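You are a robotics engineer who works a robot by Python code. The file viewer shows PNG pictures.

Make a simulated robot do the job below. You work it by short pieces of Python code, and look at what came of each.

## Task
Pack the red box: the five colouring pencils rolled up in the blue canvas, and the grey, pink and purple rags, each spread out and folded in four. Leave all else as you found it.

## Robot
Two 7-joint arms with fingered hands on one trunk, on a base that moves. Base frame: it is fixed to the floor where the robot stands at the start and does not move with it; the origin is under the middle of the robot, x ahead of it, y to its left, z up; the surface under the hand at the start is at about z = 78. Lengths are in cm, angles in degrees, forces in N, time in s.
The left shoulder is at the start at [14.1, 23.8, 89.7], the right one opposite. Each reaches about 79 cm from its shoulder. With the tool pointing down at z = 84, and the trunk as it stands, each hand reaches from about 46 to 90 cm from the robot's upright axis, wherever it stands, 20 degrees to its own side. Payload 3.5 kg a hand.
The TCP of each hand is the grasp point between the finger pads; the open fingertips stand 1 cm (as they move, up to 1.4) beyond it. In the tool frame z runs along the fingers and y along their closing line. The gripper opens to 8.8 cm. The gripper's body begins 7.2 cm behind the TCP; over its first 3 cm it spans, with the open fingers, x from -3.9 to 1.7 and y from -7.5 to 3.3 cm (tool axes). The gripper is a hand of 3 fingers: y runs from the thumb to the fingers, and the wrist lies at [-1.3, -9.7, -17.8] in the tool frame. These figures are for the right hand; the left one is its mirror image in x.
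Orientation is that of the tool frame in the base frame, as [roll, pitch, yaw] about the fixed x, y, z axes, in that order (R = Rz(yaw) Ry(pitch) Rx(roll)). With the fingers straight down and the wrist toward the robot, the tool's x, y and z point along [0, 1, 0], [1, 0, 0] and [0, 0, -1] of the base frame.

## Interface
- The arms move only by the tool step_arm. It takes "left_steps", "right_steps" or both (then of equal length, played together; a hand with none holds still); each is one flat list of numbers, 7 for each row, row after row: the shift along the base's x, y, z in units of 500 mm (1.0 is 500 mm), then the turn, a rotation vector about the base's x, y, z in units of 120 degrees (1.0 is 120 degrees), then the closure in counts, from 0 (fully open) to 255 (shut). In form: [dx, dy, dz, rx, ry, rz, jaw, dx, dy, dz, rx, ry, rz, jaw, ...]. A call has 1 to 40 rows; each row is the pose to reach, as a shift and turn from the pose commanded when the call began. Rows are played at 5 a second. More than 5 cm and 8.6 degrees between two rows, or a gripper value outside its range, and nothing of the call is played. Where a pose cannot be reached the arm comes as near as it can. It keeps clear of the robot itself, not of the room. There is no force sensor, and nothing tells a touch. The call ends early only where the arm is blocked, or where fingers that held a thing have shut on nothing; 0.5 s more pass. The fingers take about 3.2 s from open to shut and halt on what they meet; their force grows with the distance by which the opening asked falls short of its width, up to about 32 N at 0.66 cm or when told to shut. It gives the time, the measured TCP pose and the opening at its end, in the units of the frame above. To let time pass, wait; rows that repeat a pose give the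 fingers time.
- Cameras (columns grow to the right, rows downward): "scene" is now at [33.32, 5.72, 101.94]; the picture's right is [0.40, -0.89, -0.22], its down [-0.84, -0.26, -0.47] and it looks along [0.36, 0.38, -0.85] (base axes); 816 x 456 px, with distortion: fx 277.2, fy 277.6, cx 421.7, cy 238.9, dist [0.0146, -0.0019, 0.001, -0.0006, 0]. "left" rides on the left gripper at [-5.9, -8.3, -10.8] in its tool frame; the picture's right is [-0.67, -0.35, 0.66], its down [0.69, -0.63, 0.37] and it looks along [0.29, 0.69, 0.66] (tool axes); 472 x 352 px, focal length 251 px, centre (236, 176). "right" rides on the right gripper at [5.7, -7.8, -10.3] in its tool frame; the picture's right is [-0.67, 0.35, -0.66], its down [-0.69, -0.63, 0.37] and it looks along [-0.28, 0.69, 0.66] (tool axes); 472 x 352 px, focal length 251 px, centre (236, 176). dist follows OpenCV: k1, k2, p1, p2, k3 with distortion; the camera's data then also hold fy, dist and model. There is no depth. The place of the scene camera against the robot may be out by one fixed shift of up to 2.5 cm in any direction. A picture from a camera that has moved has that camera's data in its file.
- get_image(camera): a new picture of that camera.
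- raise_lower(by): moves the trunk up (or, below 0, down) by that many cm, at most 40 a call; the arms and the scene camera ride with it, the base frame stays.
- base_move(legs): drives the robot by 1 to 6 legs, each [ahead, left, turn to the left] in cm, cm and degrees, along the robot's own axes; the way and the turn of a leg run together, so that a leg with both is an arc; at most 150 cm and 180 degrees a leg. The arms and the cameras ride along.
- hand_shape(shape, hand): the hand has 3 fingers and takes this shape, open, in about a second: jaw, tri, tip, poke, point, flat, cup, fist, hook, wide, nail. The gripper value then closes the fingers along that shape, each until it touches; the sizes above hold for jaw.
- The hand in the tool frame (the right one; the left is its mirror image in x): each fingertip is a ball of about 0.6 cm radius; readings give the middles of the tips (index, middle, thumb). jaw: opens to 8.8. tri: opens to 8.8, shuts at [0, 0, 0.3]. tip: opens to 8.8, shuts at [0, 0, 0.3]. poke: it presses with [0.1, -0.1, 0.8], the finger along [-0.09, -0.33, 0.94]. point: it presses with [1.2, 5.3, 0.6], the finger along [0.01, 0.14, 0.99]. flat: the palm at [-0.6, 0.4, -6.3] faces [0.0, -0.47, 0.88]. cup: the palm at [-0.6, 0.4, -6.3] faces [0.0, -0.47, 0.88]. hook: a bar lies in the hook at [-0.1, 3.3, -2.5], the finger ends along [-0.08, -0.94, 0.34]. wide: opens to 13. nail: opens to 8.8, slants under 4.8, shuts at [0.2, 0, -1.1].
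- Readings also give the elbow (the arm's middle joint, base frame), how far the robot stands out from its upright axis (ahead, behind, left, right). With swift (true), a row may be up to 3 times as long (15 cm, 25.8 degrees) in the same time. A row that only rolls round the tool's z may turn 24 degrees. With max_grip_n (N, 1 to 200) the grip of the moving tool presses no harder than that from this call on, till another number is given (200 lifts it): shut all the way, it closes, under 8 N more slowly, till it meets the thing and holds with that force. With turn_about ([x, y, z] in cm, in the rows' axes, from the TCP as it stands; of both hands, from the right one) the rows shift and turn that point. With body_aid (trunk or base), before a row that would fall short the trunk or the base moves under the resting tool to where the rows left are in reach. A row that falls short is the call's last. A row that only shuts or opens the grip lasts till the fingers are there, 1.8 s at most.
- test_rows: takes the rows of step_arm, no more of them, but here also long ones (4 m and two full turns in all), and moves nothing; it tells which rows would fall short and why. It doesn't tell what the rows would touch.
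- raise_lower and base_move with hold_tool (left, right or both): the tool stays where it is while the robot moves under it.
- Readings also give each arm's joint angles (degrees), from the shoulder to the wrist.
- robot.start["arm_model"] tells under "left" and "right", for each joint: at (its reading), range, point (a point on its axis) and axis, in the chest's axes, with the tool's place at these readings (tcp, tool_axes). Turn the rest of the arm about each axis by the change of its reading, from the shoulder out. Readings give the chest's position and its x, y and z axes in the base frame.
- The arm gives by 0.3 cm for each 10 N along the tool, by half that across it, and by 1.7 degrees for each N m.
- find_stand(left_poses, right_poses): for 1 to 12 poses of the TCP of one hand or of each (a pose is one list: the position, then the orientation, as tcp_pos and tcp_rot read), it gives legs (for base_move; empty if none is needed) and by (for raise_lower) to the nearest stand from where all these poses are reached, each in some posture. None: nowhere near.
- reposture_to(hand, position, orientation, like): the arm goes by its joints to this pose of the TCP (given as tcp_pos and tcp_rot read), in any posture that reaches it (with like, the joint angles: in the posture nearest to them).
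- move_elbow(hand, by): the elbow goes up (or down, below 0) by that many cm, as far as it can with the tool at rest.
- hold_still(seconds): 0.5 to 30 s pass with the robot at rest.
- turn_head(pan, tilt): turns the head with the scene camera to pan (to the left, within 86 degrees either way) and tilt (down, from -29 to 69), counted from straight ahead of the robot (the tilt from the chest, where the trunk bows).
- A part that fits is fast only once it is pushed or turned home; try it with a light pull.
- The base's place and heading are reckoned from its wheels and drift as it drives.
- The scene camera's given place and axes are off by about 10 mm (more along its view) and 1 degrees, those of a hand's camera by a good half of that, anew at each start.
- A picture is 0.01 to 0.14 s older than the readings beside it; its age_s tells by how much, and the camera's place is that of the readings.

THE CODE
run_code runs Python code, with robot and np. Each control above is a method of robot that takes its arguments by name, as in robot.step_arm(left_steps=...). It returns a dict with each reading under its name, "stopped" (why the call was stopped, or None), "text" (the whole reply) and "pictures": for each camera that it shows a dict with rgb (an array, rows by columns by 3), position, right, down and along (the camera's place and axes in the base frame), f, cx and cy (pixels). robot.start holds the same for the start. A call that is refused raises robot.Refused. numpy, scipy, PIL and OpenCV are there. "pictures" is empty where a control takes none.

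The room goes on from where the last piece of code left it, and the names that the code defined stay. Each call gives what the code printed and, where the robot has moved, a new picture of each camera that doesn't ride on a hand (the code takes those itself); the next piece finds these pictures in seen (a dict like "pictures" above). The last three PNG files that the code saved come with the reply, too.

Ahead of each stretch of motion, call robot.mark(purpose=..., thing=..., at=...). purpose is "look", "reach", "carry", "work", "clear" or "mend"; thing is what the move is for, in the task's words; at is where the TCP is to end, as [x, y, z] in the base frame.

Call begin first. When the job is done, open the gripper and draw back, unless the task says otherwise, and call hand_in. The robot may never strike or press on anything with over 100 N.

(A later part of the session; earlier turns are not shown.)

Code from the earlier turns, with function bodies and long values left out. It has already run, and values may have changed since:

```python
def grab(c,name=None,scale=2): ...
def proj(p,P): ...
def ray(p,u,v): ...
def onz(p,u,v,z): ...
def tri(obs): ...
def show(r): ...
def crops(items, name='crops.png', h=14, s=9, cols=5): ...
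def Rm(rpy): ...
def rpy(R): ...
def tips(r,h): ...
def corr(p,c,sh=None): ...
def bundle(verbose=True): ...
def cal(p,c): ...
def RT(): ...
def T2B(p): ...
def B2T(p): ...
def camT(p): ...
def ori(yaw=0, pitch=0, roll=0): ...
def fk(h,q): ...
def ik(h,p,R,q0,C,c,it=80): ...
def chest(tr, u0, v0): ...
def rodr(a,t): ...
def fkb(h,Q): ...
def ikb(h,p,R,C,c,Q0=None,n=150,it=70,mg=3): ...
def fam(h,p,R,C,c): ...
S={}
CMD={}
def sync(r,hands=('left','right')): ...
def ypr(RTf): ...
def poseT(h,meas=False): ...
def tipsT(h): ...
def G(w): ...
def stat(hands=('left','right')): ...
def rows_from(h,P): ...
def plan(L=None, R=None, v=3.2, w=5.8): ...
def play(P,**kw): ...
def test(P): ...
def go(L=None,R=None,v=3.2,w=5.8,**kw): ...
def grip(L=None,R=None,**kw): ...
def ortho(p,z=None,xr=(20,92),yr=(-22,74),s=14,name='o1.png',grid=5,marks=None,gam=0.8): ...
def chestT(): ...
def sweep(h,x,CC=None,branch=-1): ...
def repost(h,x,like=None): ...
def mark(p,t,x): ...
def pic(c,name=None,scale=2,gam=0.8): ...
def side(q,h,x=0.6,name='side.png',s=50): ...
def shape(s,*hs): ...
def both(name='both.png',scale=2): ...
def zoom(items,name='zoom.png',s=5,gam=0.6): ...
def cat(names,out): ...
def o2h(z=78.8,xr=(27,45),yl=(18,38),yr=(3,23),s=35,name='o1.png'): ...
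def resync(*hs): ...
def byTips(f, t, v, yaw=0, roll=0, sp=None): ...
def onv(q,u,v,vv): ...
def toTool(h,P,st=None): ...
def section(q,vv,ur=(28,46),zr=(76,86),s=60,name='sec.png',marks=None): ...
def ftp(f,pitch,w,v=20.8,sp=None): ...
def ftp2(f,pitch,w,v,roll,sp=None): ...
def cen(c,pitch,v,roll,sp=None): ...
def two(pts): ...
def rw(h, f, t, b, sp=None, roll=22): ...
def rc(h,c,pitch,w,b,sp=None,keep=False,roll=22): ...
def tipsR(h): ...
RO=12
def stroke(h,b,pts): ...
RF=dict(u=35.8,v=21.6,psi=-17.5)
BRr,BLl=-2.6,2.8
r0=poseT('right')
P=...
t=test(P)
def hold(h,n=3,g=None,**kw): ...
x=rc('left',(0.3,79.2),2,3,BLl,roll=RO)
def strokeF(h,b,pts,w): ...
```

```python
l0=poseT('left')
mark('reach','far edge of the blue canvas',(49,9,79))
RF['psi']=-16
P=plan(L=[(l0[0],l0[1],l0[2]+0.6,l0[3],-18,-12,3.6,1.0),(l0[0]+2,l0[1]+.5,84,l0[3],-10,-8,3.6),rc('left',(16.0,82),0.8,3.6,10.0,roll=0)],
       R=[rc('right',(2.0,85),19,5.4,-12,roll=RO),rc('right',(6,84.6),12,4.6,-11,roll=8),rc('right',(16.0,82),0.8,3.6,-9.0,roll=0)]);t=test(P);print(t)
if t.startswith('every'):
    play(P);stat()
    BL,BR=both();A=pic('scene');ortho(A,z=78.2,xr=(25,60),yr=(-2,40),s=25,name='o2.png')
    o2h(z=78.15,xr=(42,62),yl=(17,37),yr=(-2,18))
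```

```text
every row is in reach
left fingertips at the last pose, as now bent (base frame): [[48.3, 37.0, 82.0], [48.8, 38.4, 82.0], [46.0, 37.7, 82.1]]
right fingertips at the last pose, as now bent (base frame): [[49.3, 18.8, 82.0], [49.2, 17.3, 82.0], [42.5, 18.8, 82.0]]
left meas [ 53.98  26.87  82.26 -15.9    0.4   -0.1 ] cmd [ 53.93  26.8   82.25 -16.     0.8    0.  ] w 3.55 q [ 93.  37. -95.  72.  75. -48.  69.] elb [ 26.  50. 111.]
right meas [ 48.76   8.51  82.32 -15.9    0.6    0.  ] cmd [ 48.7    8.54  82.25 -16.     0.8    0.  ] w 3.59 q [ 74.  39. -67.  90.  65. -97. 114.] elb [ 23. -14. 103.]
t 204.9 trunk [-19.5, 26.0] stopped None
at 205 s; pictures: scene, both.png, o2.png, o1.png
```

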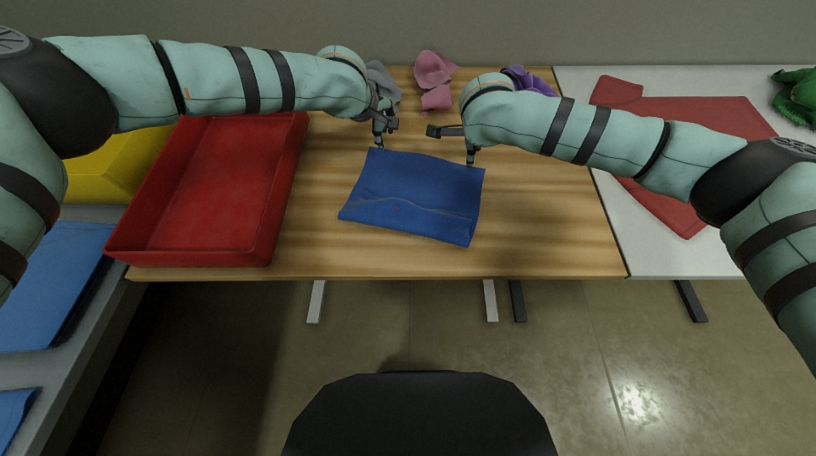

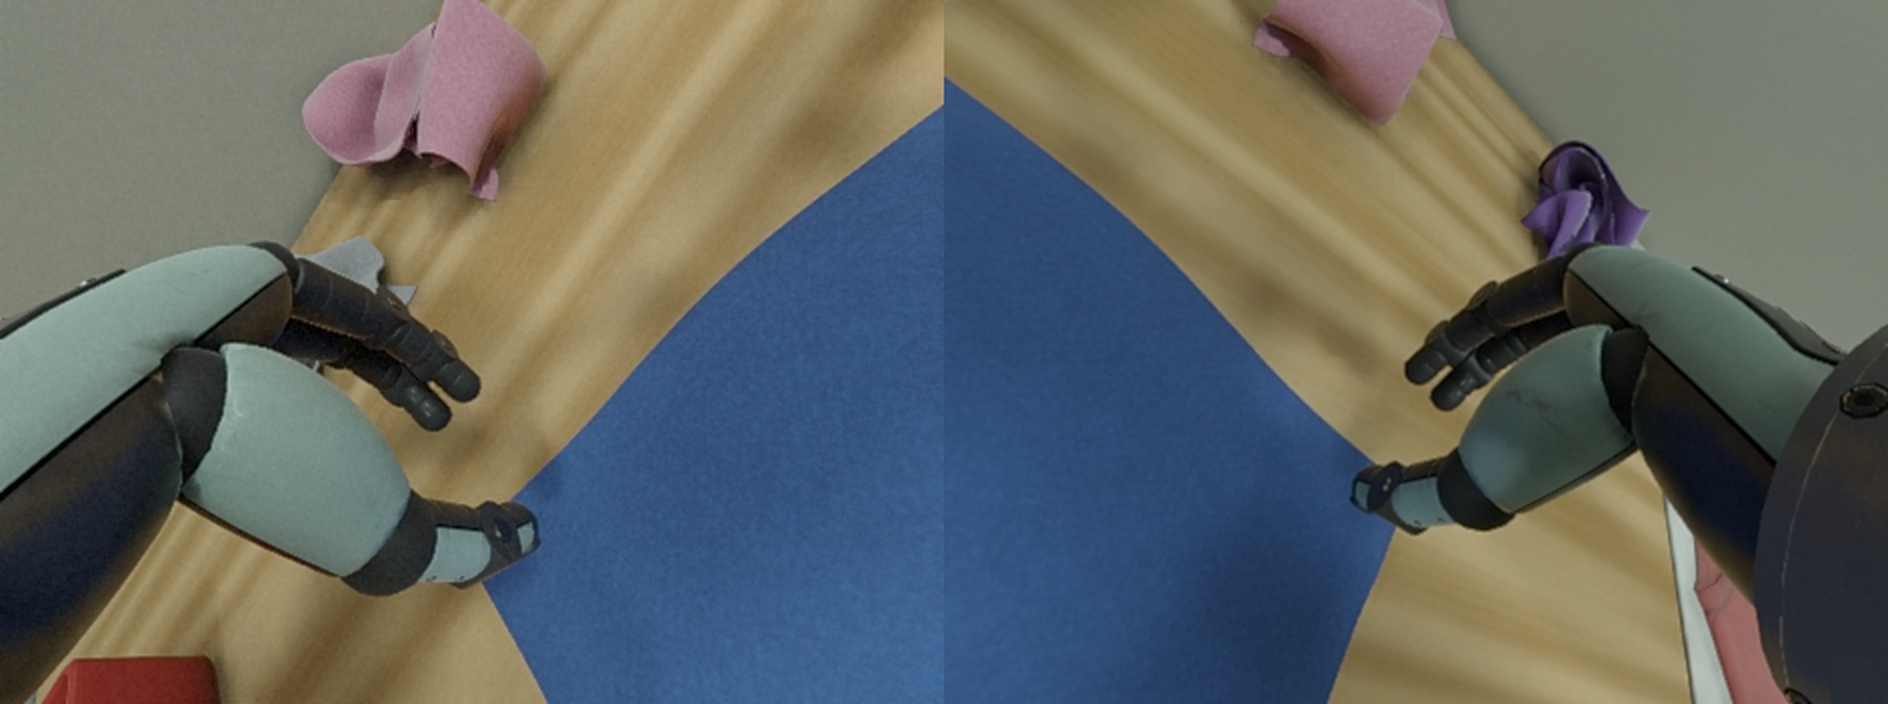

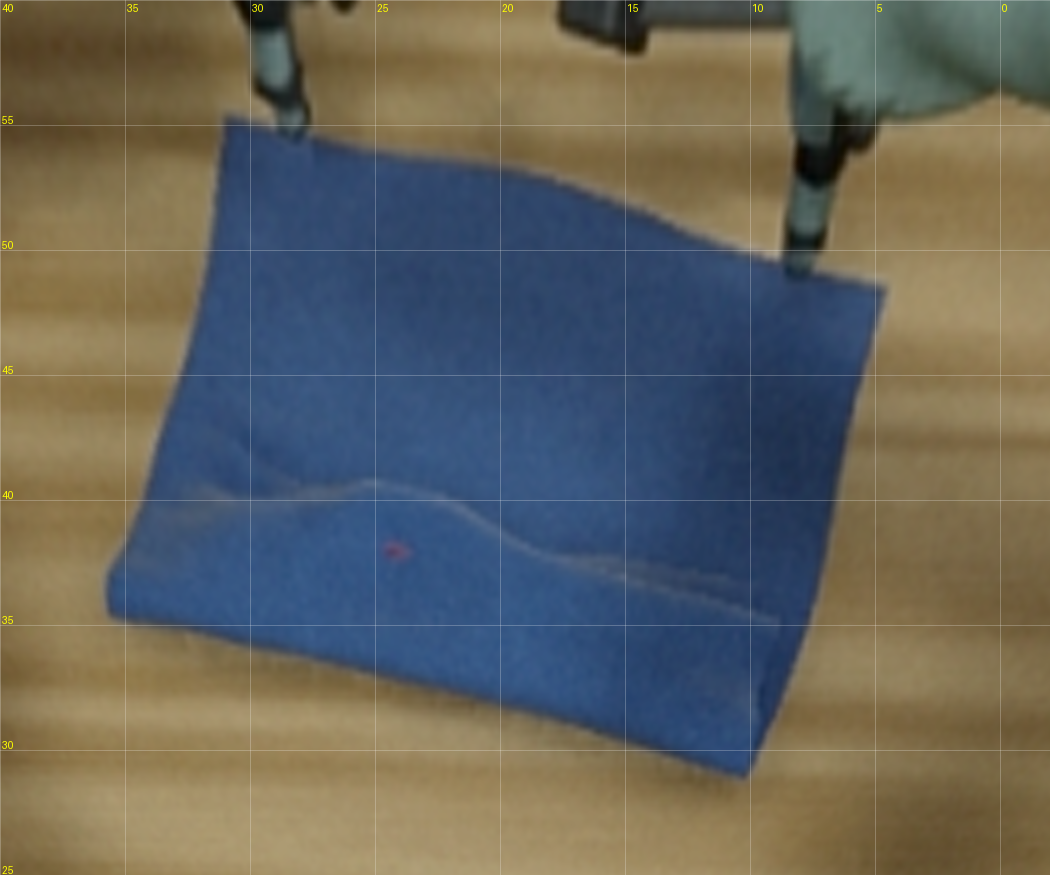

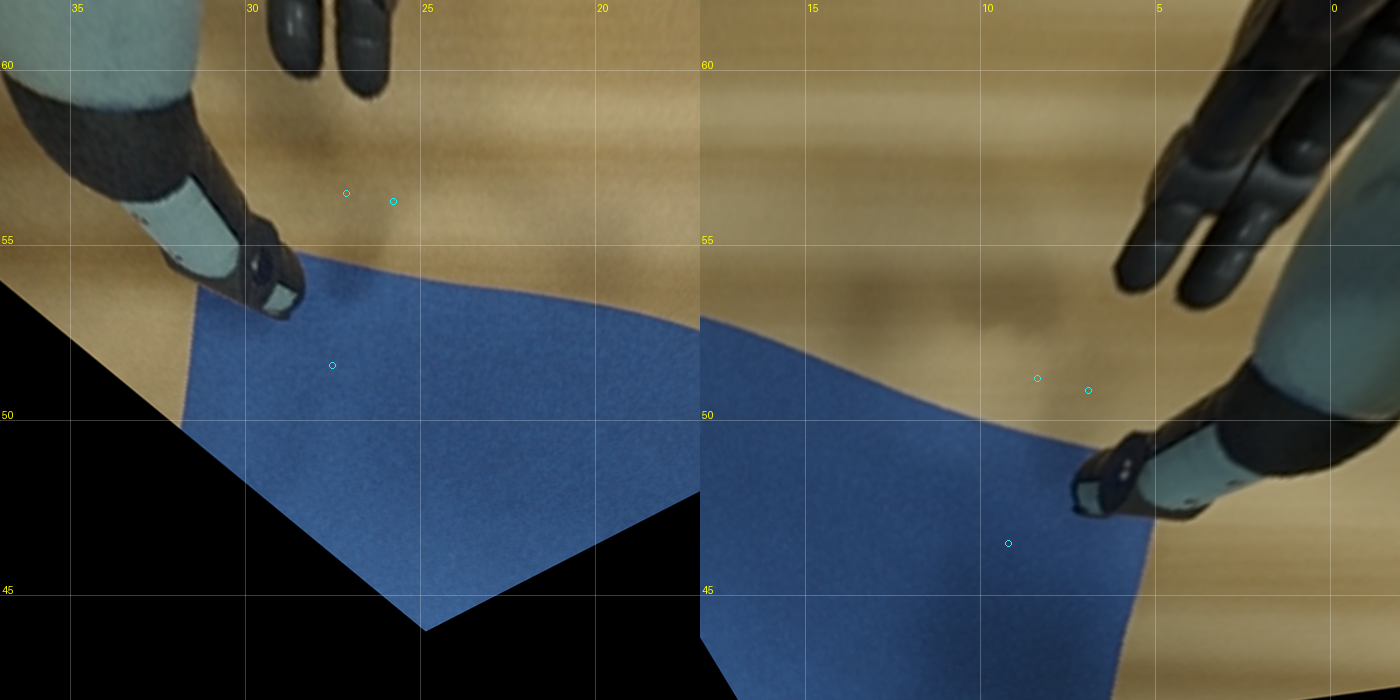

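```python
def sh(h,da,z,pitch,w=None,sp=None,db=0):
    x=poseT(h);c,s=np.cos(np.radians(x[3])),np.sin(np.radians(x[3]))
    return (x[0]+da*c-db*s,x[1]+da*s+db*c,z,x[3],pitch,x[5],w)+((sp,) if sp else ())
go(L=[sh('left',-1.15,79.6,0.9,3.3),sh('left',-1.15,78.58,0.9,3.3,0.6)],R=[sh('right',-0.95,79.6,0.9,3.3),sh('right',-0.95,78.58,0.9,3.3,0.6)],max_grip_n=20);stat();print(tipsT('left'),tipsT('right'))
grip(L=0,R=0);stat();print(S['left_fingertips'],S['right_fingertips'])
BL,BR=both()
```

```text
left meas [ 52.82  27.15  79.01 -15.9    0.5   -0.1 ] cmd [ 52.83  27.12  78.58 -16.     0.9    0.  ] w 3.39 q [ 89.  36. -95.  72.  69. -46.  72.] elb [ 26.  50. 109.]
right meas [ 47.76   8.83  79.02 -15.9    0.6    0.1 ] cmd [ 47.78   8.8   78.58 -16.     0.9    0.  ] w 3.43 q [ 70.  37. -68.  88.  60. -94. 114.] elb [ 23. -14. 101.]
t 206.0 trunk [-19.5, 26.0] stopped None
[[54.94 25.96 78.75]
 [55.25 27.45 78.7 ]
 [50.65 27.88 78.83]] [[50.11  8.69 78.72]
 [49.71  7.25 78.68]
 [45.57  9.38 78.86]]
left meas [ 52.87  27.14  78.96 -15.9    0.7    0.  ] cmd [ 52.83  27.12  78.58 -16.     0.9   -0.  ] w 0.0 q [ 89.  36. -95.  72.  69. -46.  73.] elb [ 26.  50. 109.]
right meas [ 47.8    8.88  78.98 -15.9    0.8    0.1 ] cmd [ 47.78   8.8   78.58 -16.     0.9   -0.  ] w 0.0 q [ 70.  37. -68.  88.  60. -94. 114.] elb [ 23. -14. 101.]
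t 208.5 trunk [-19.5, 26.0] stopped None
[[-0.52, -0.21, 0.22], [0.86, -0.38, 0.17], [0.16, -1.15, 0.23]] [[0.5, 0.11, 0.26], [-0.97, -0.19, 0.26], [0.13, -1.05, 0.24]]
at 208 s; pictures: scene, both.png
```

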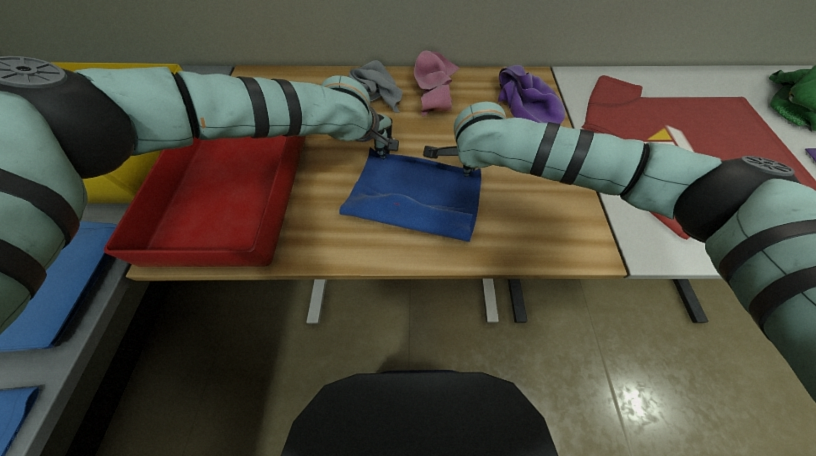

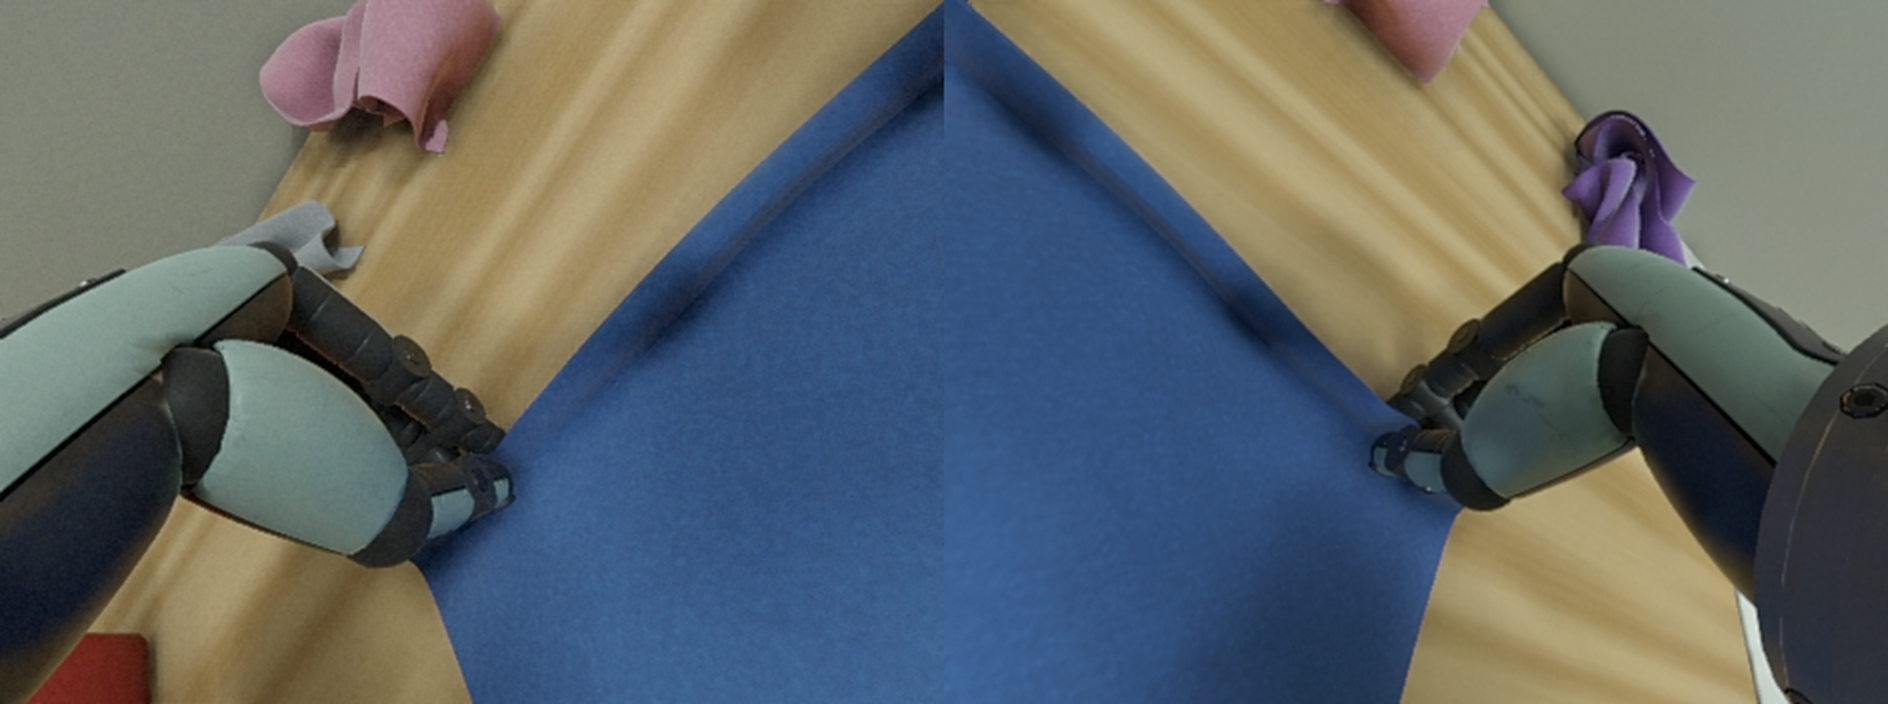

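```python
stat()
import inspect
q=pic('scene','s.png')
BL,BR=both('b.png')
```

```text
left meas [ 52.87  27.14  78.96 -15.9    0.7    0.  ] cmd [ 52.83  27.12  78.58 -16.     0.9   -0.  ] w 0.0 q [ 89.  36. -95.  72.  69. -46.  73.] elb [ 26.  50. 109.]
right meas [ 47.8    8.88  78.98 -15.9    0.8    0.1 ] cmd [ 47.78   8.8   78.58 -16.     0.9   -0.  ] w 0.0 q [ 70.  37. -68.  88.  60. -94. 114.] elb [ 23. -14. 101.]
t 208.5 trunk [-19.5, 26.0] stopped None
at 208 s; pictures: s.png, b.png
```

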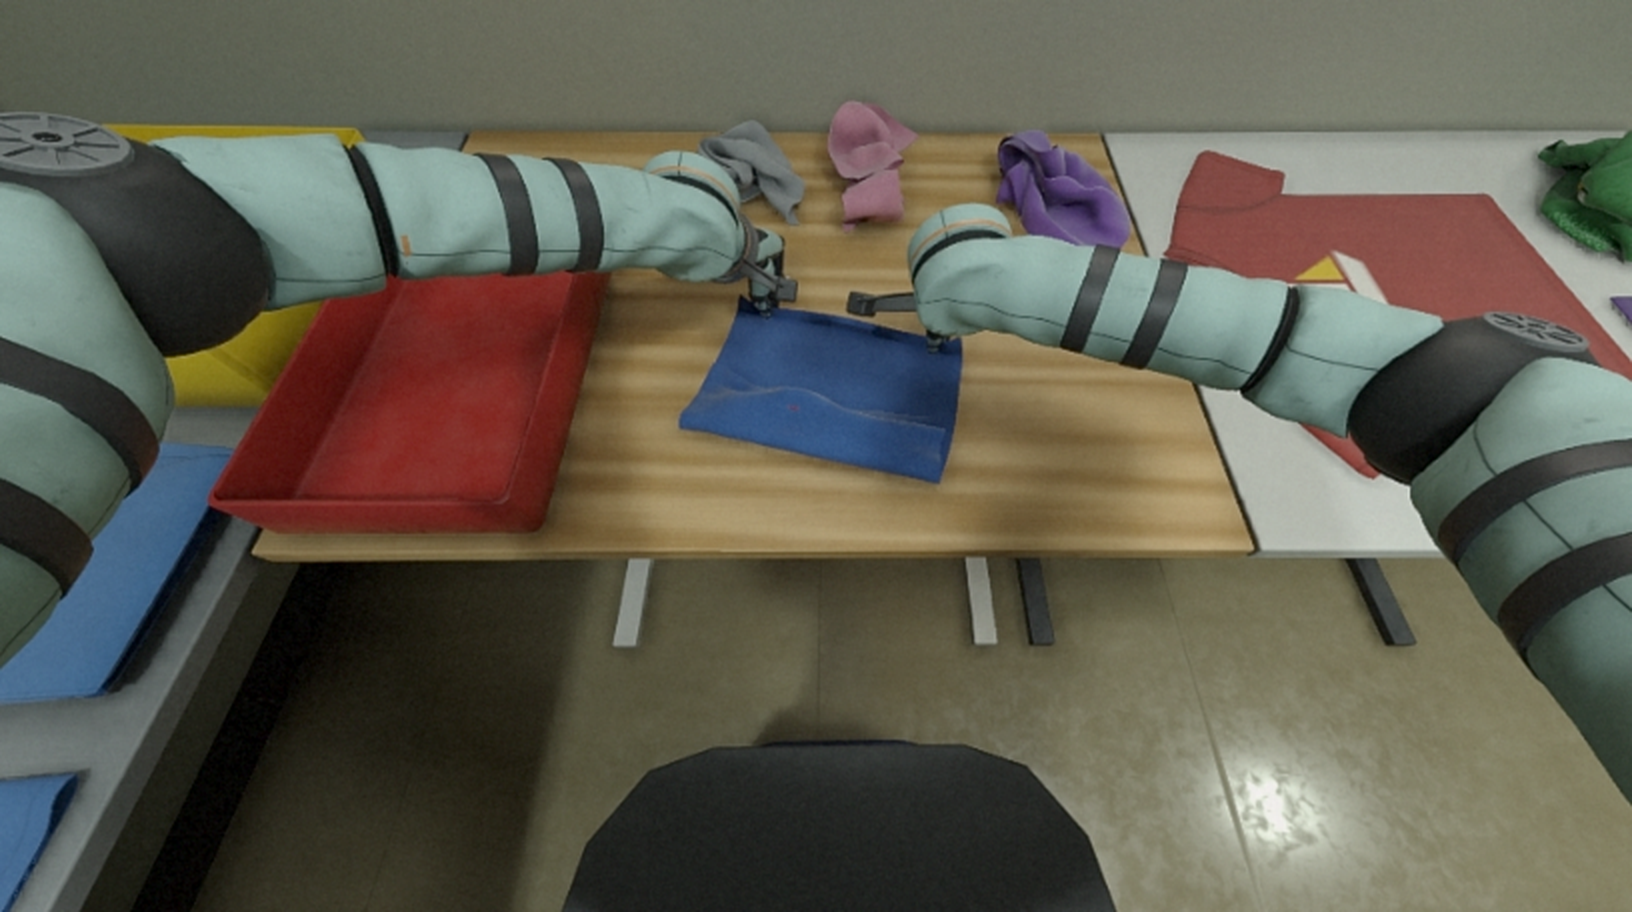

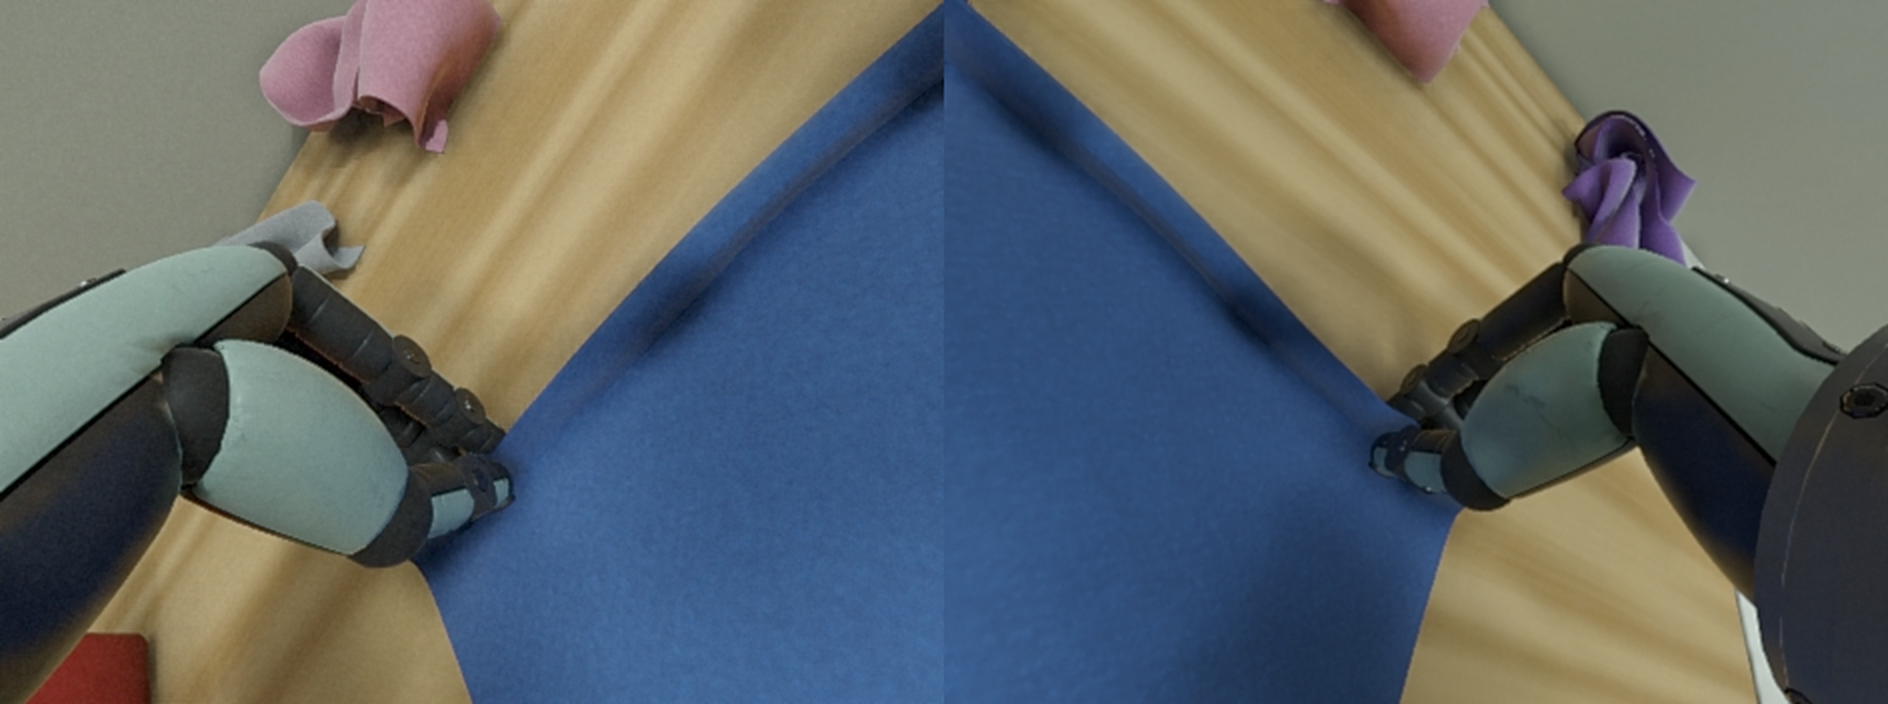

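```python
ortho(q,z=79.3,xr=(24,60),yr=(0,40),s=25,name='o1.png',marks=list(tipsT('left'))+list(tipsT('right')))
zoom([(q,(330,135,495,250))],'z.png',9)
print(tipsR('left'),tipsR('right'))
```

```text
[[14.68  9.51 78.74]
 [14.51 10.89 78.79]
 [13.74 10.19 78.72]] [[15.16 -8.42 78.72]
 [14.86 -9.89 78.72]
 [14.   -8.79 78.73]]
at 208 s; pictures: o1.png, z.png
```

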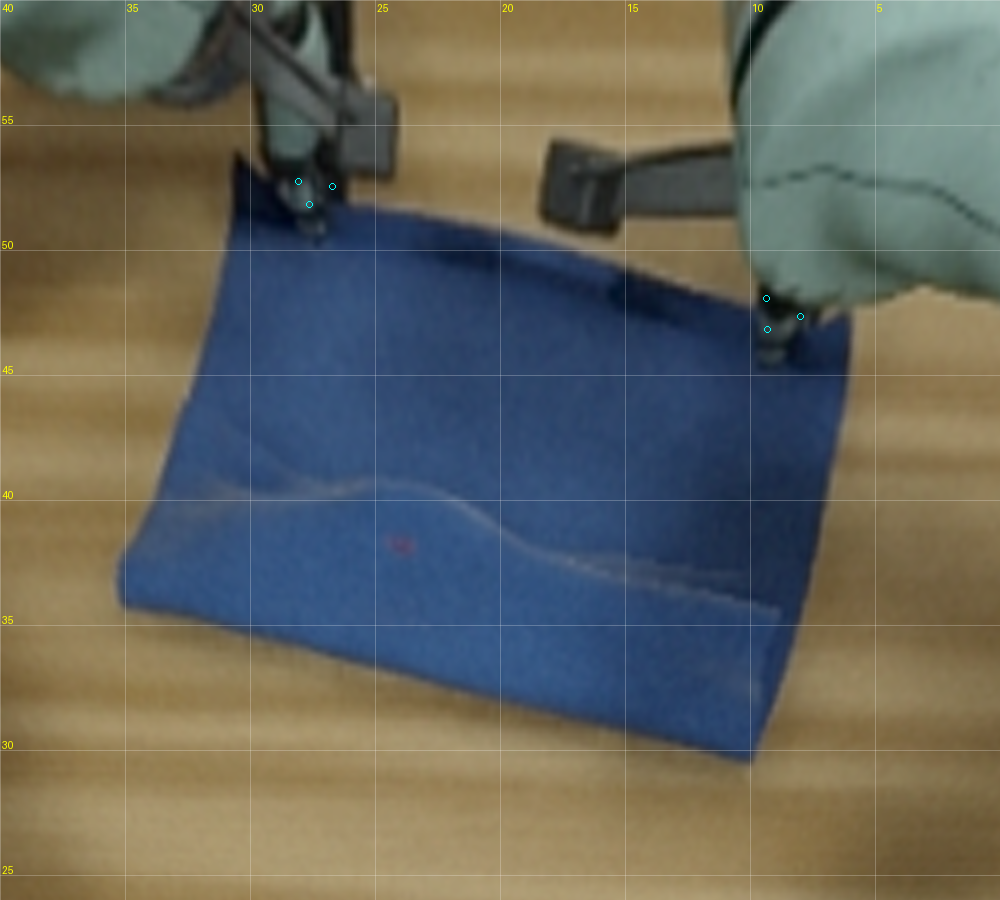

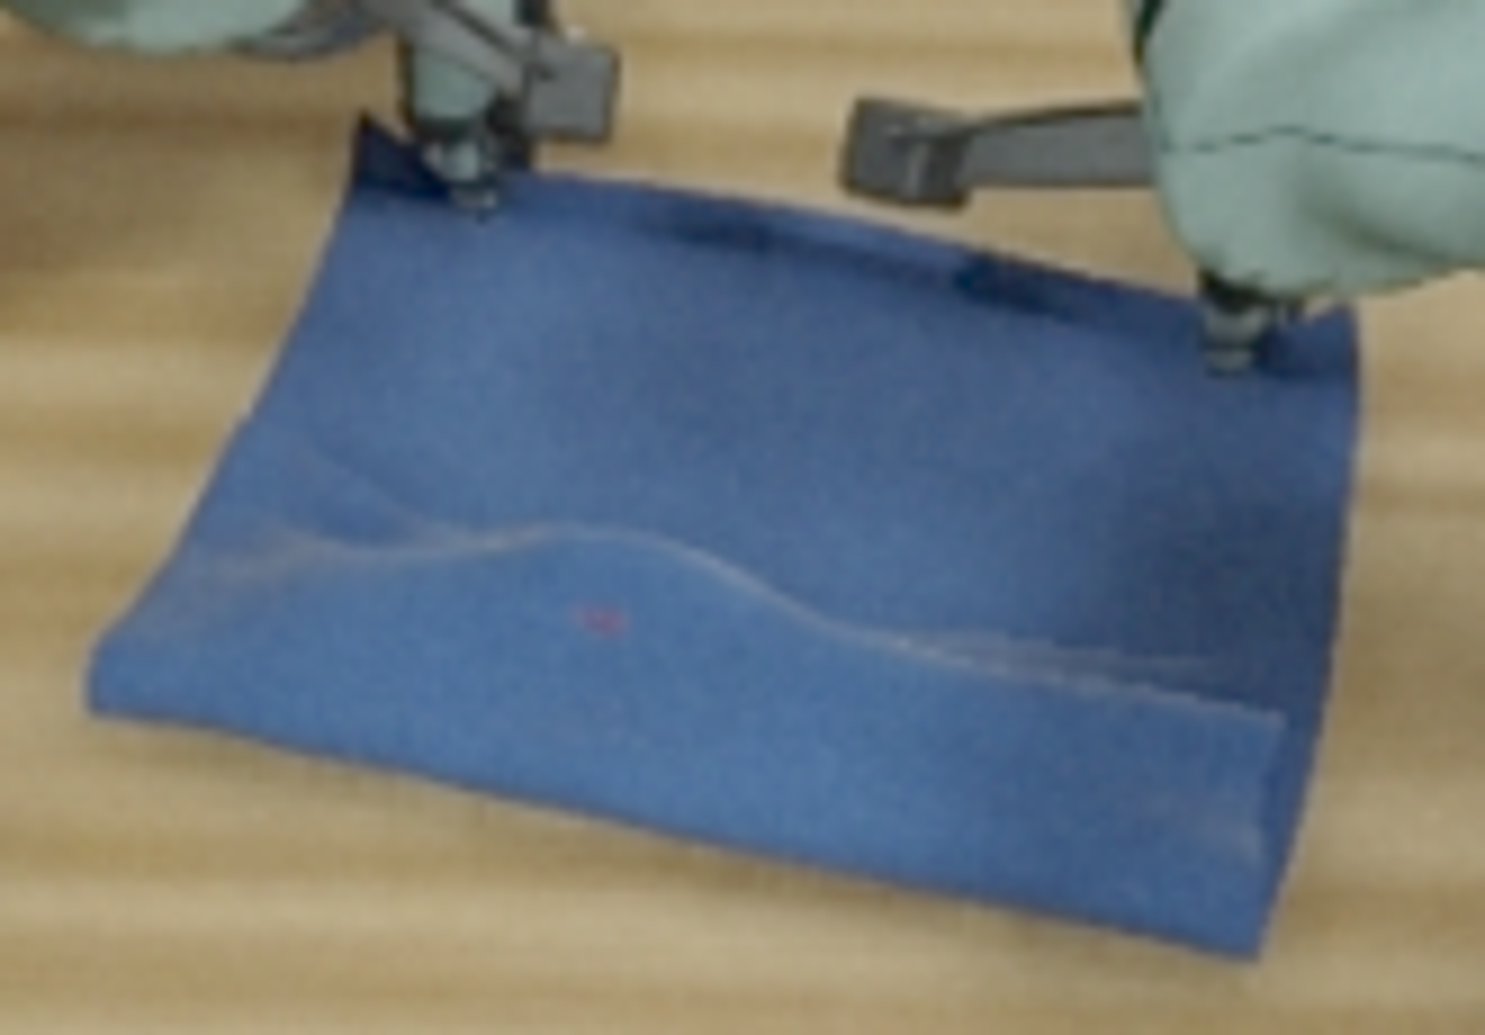

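```python
def rr(a,b,z,pitch,w=None,sp=None,roll=0,yaw=None):
    c,s=np.cos(np.radians(RF['psi'])),np.sin(np.radians(RF['psi']))
    return (RF['u']+a*c-b*s,RF['v']+a*s+b*c,z,RF['psi'] if yaw is None else yaw,pitch,roll,w)+((sp,) if sp else ())
path=[(14.3,81,1),(13.2,83.6,4),(10.5,86.6,9),(6.5,88.6,15),(2,89,21),(-2.5,87.4,27),(-5.3,84,32),(-5.6,80.2,35)]
Lw=[rr(a,10,z,p,None,2.2) for a,z,p in path];Rw=[rr(a+.3,-9,z,p,None,2.2) for a,z,p in path]
P=plan(Lw,Rw);print(len(P['left']));print(test(P))
```

```text
15
every row is in reach
left fingertips at the last pose, as now bent (base frame): [[25.5, 38.6, 79.9], [25.4, 40.0, 79.9], [24.8, 39.2, 79.4]]
right fingertips at the last pose, as now bent (base frame): [[24.9, 20.5, 80.0], [24.5, 19.1, 79.9], [23.8, 20.2, 79.4]]
at 208 s; pictures: scene
```

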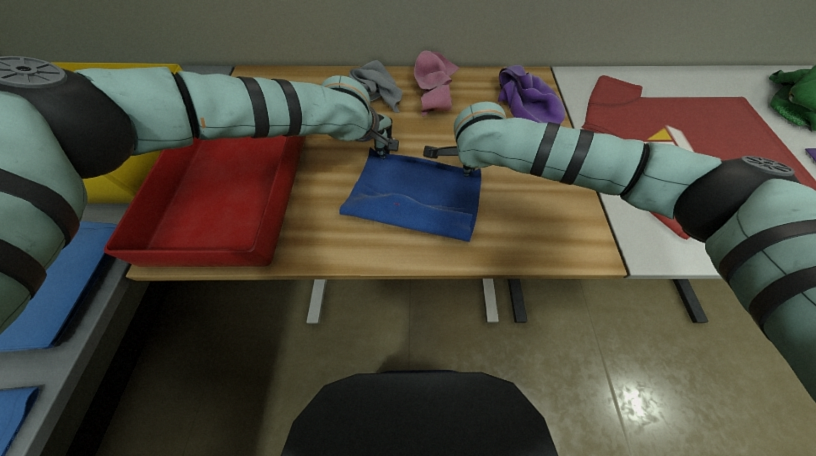

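```python
mark('work','blue canvas',rr(-5.6,10,80.2,35))
go(Lw[:3],Rw[:3]);stat()
q=pic('scene','s.png');BL,BR=both('b.png');zoom([(q,(320,110,505,250))],'z.png',8)
```

```text
left meas [ 48.69  28.41  86.63 -15.73   8.7    0.2 ] cmd [ 48.65  28.32  86.6  -16.     9.     0.  ] w 0.0 q [ 93.  51. -93.  99.  56. -56.  93.] elb [ 24.  56. 113.]
right meas [ 43.68  10.01  86.64 -15.72   9.     0.1 ] cmd [ 43.7    9.97  86.6  -16.     9.     0.  ] w 0.0 q [  74.   42.  -67.  108.   66. -116.  132.] elb [ 23. -16. 104.]
t 210.6 trunk [-19.5, 26.0] stopped None
at 211 s; pictures: scene, s.png, b.png, z.png
```

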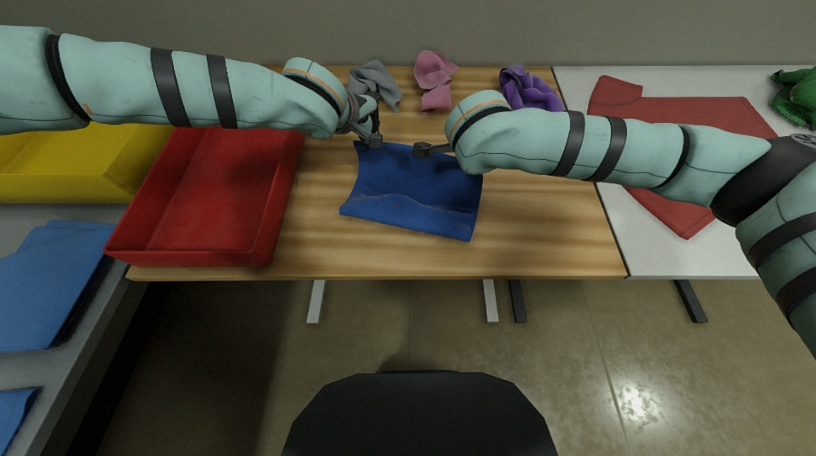

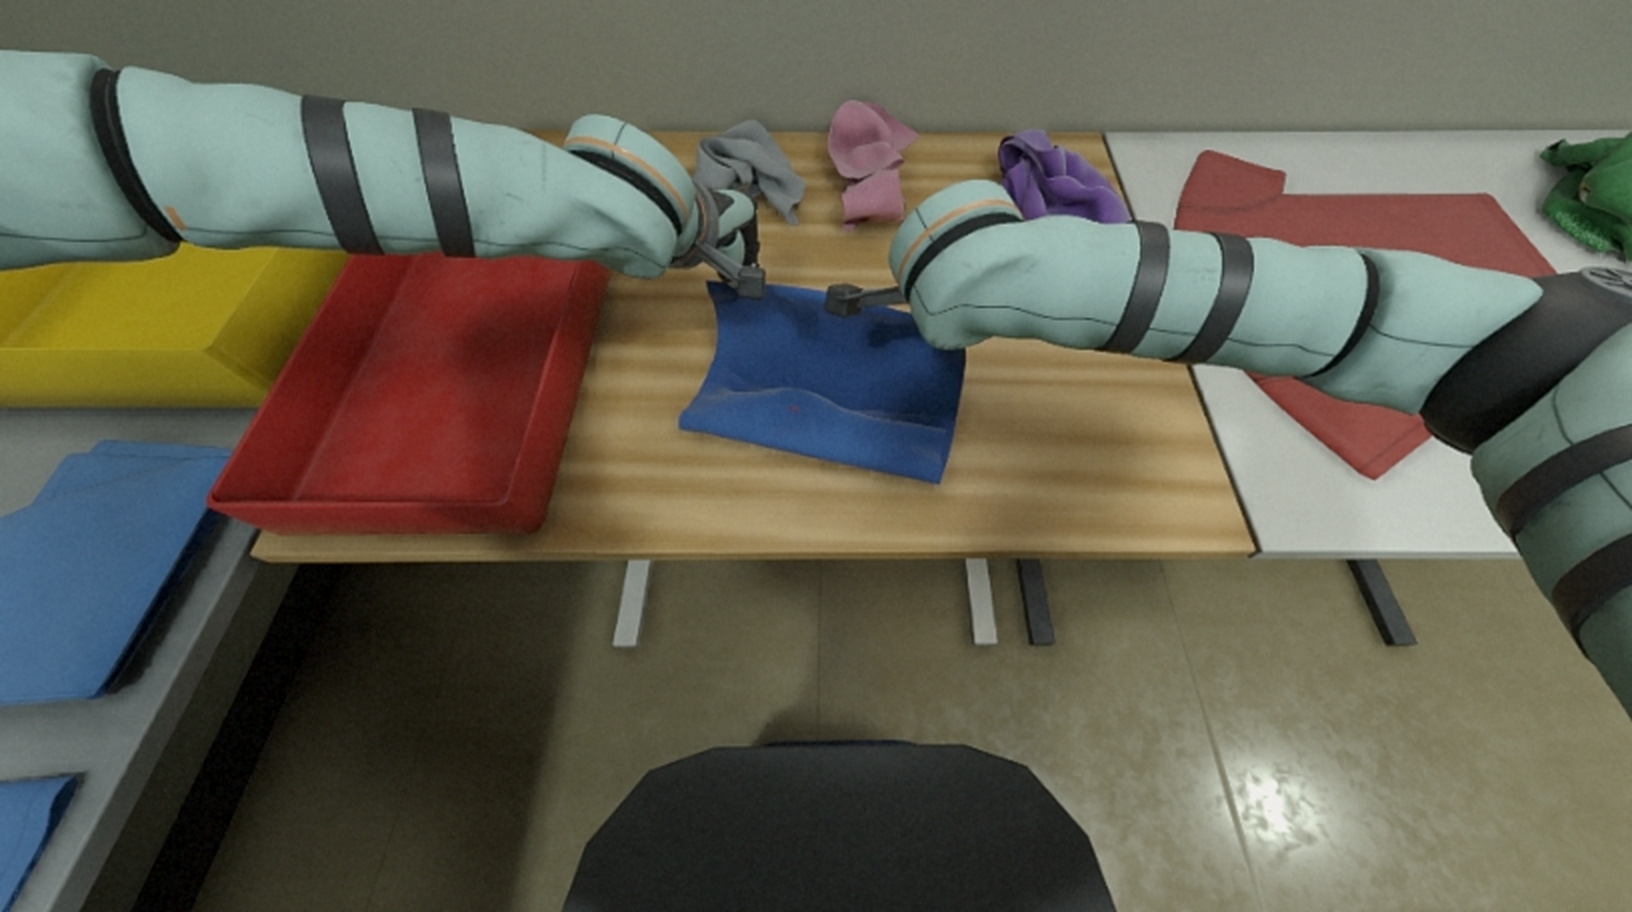

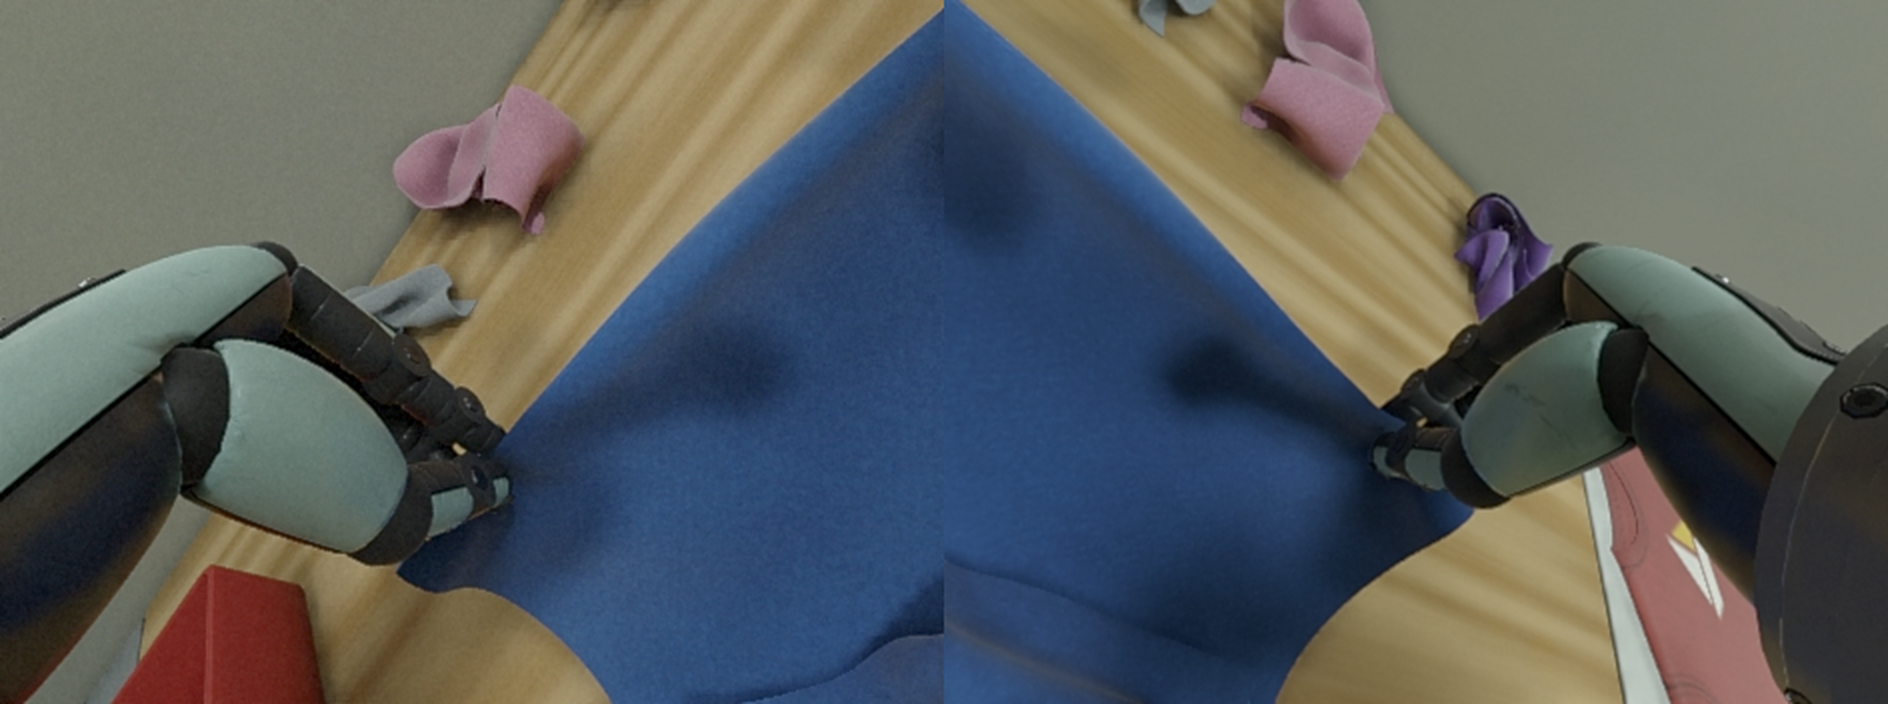

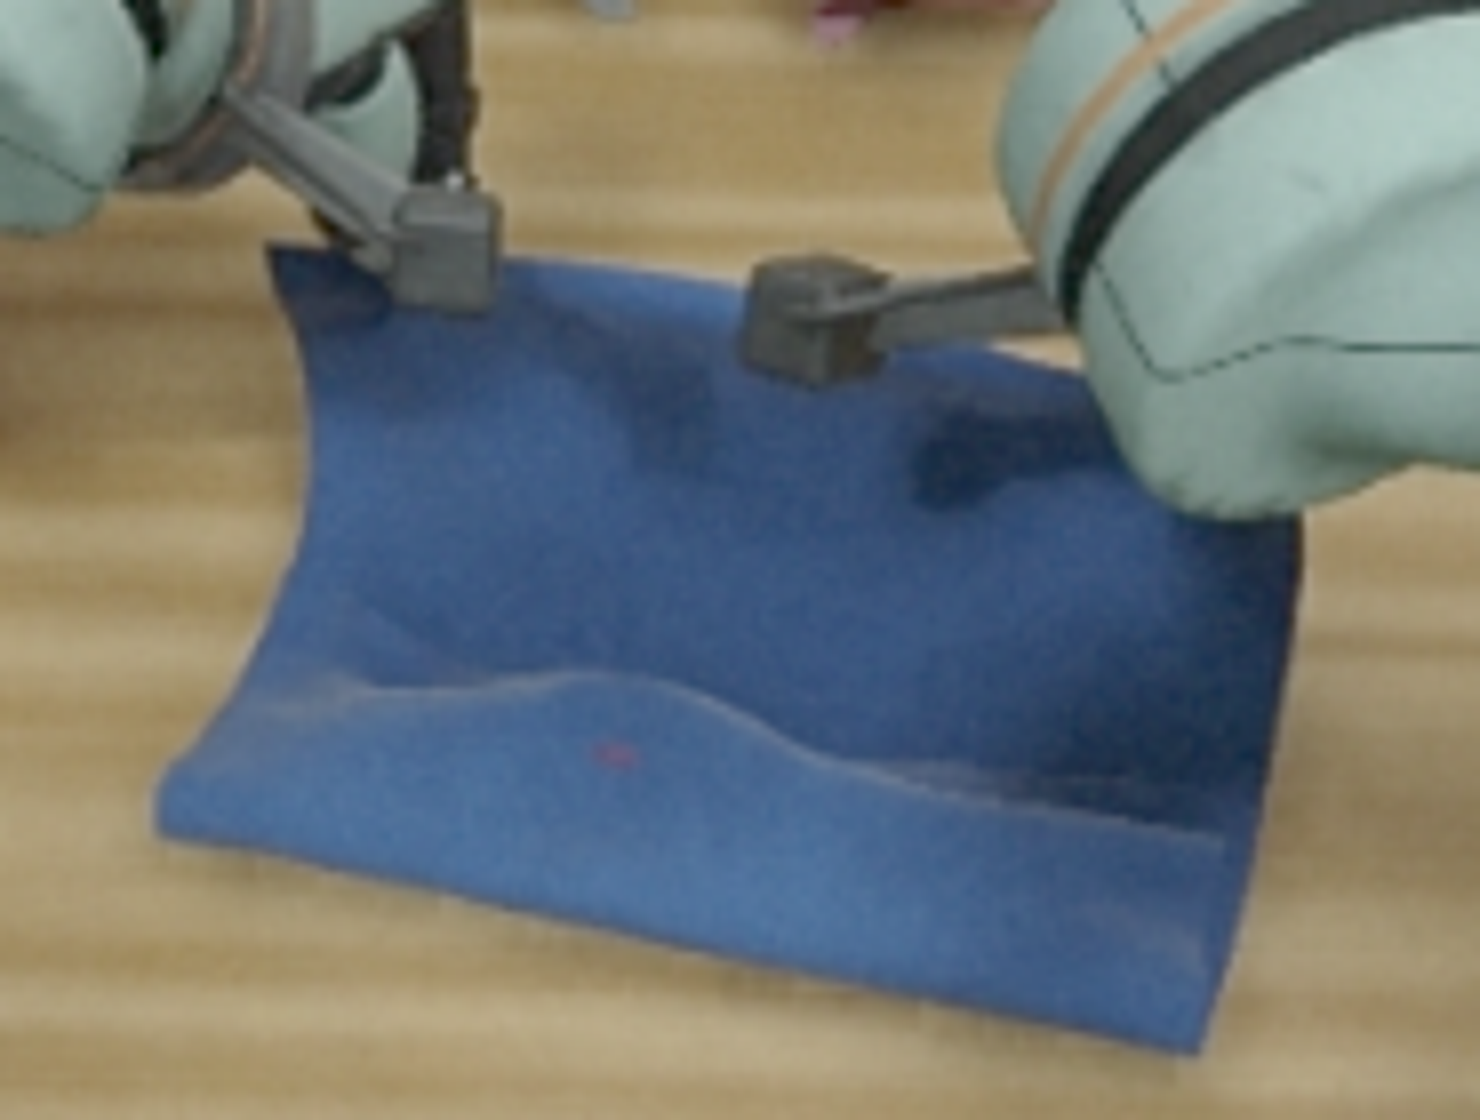

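```python
go(Lw[3:7],Rw[3:7]);stat()
q=pic('scene','s.png');BL,BR=both('b.png');zoom([(q,(310,140,505,290))],'z.png',7)
```

```text
left meas [ 33.47  32.78  84.03 -15.76  31.8    0.12] cmd [ 33.46  32.67  84.   -16.    32.     0.  ] w 0.0 q [ 66.  64. -93. 136.   5. -86. 129.] elb [ 16.  65. 105.]
right meas [ 28.52  14.38  84.05 -16.02  31.7    0.24] cmd [ 28.51  14.33  84.   -16.    32.     0.  ] w 0.0 q [  30.   15.  -63.  126.    4. -138.  119.] elb [ 7. -8. 83.]
t 214.3 trunk [-19.5, 26.0] stopped None
at 214 s; pictures: scene, s.png, b.png, z.png
```

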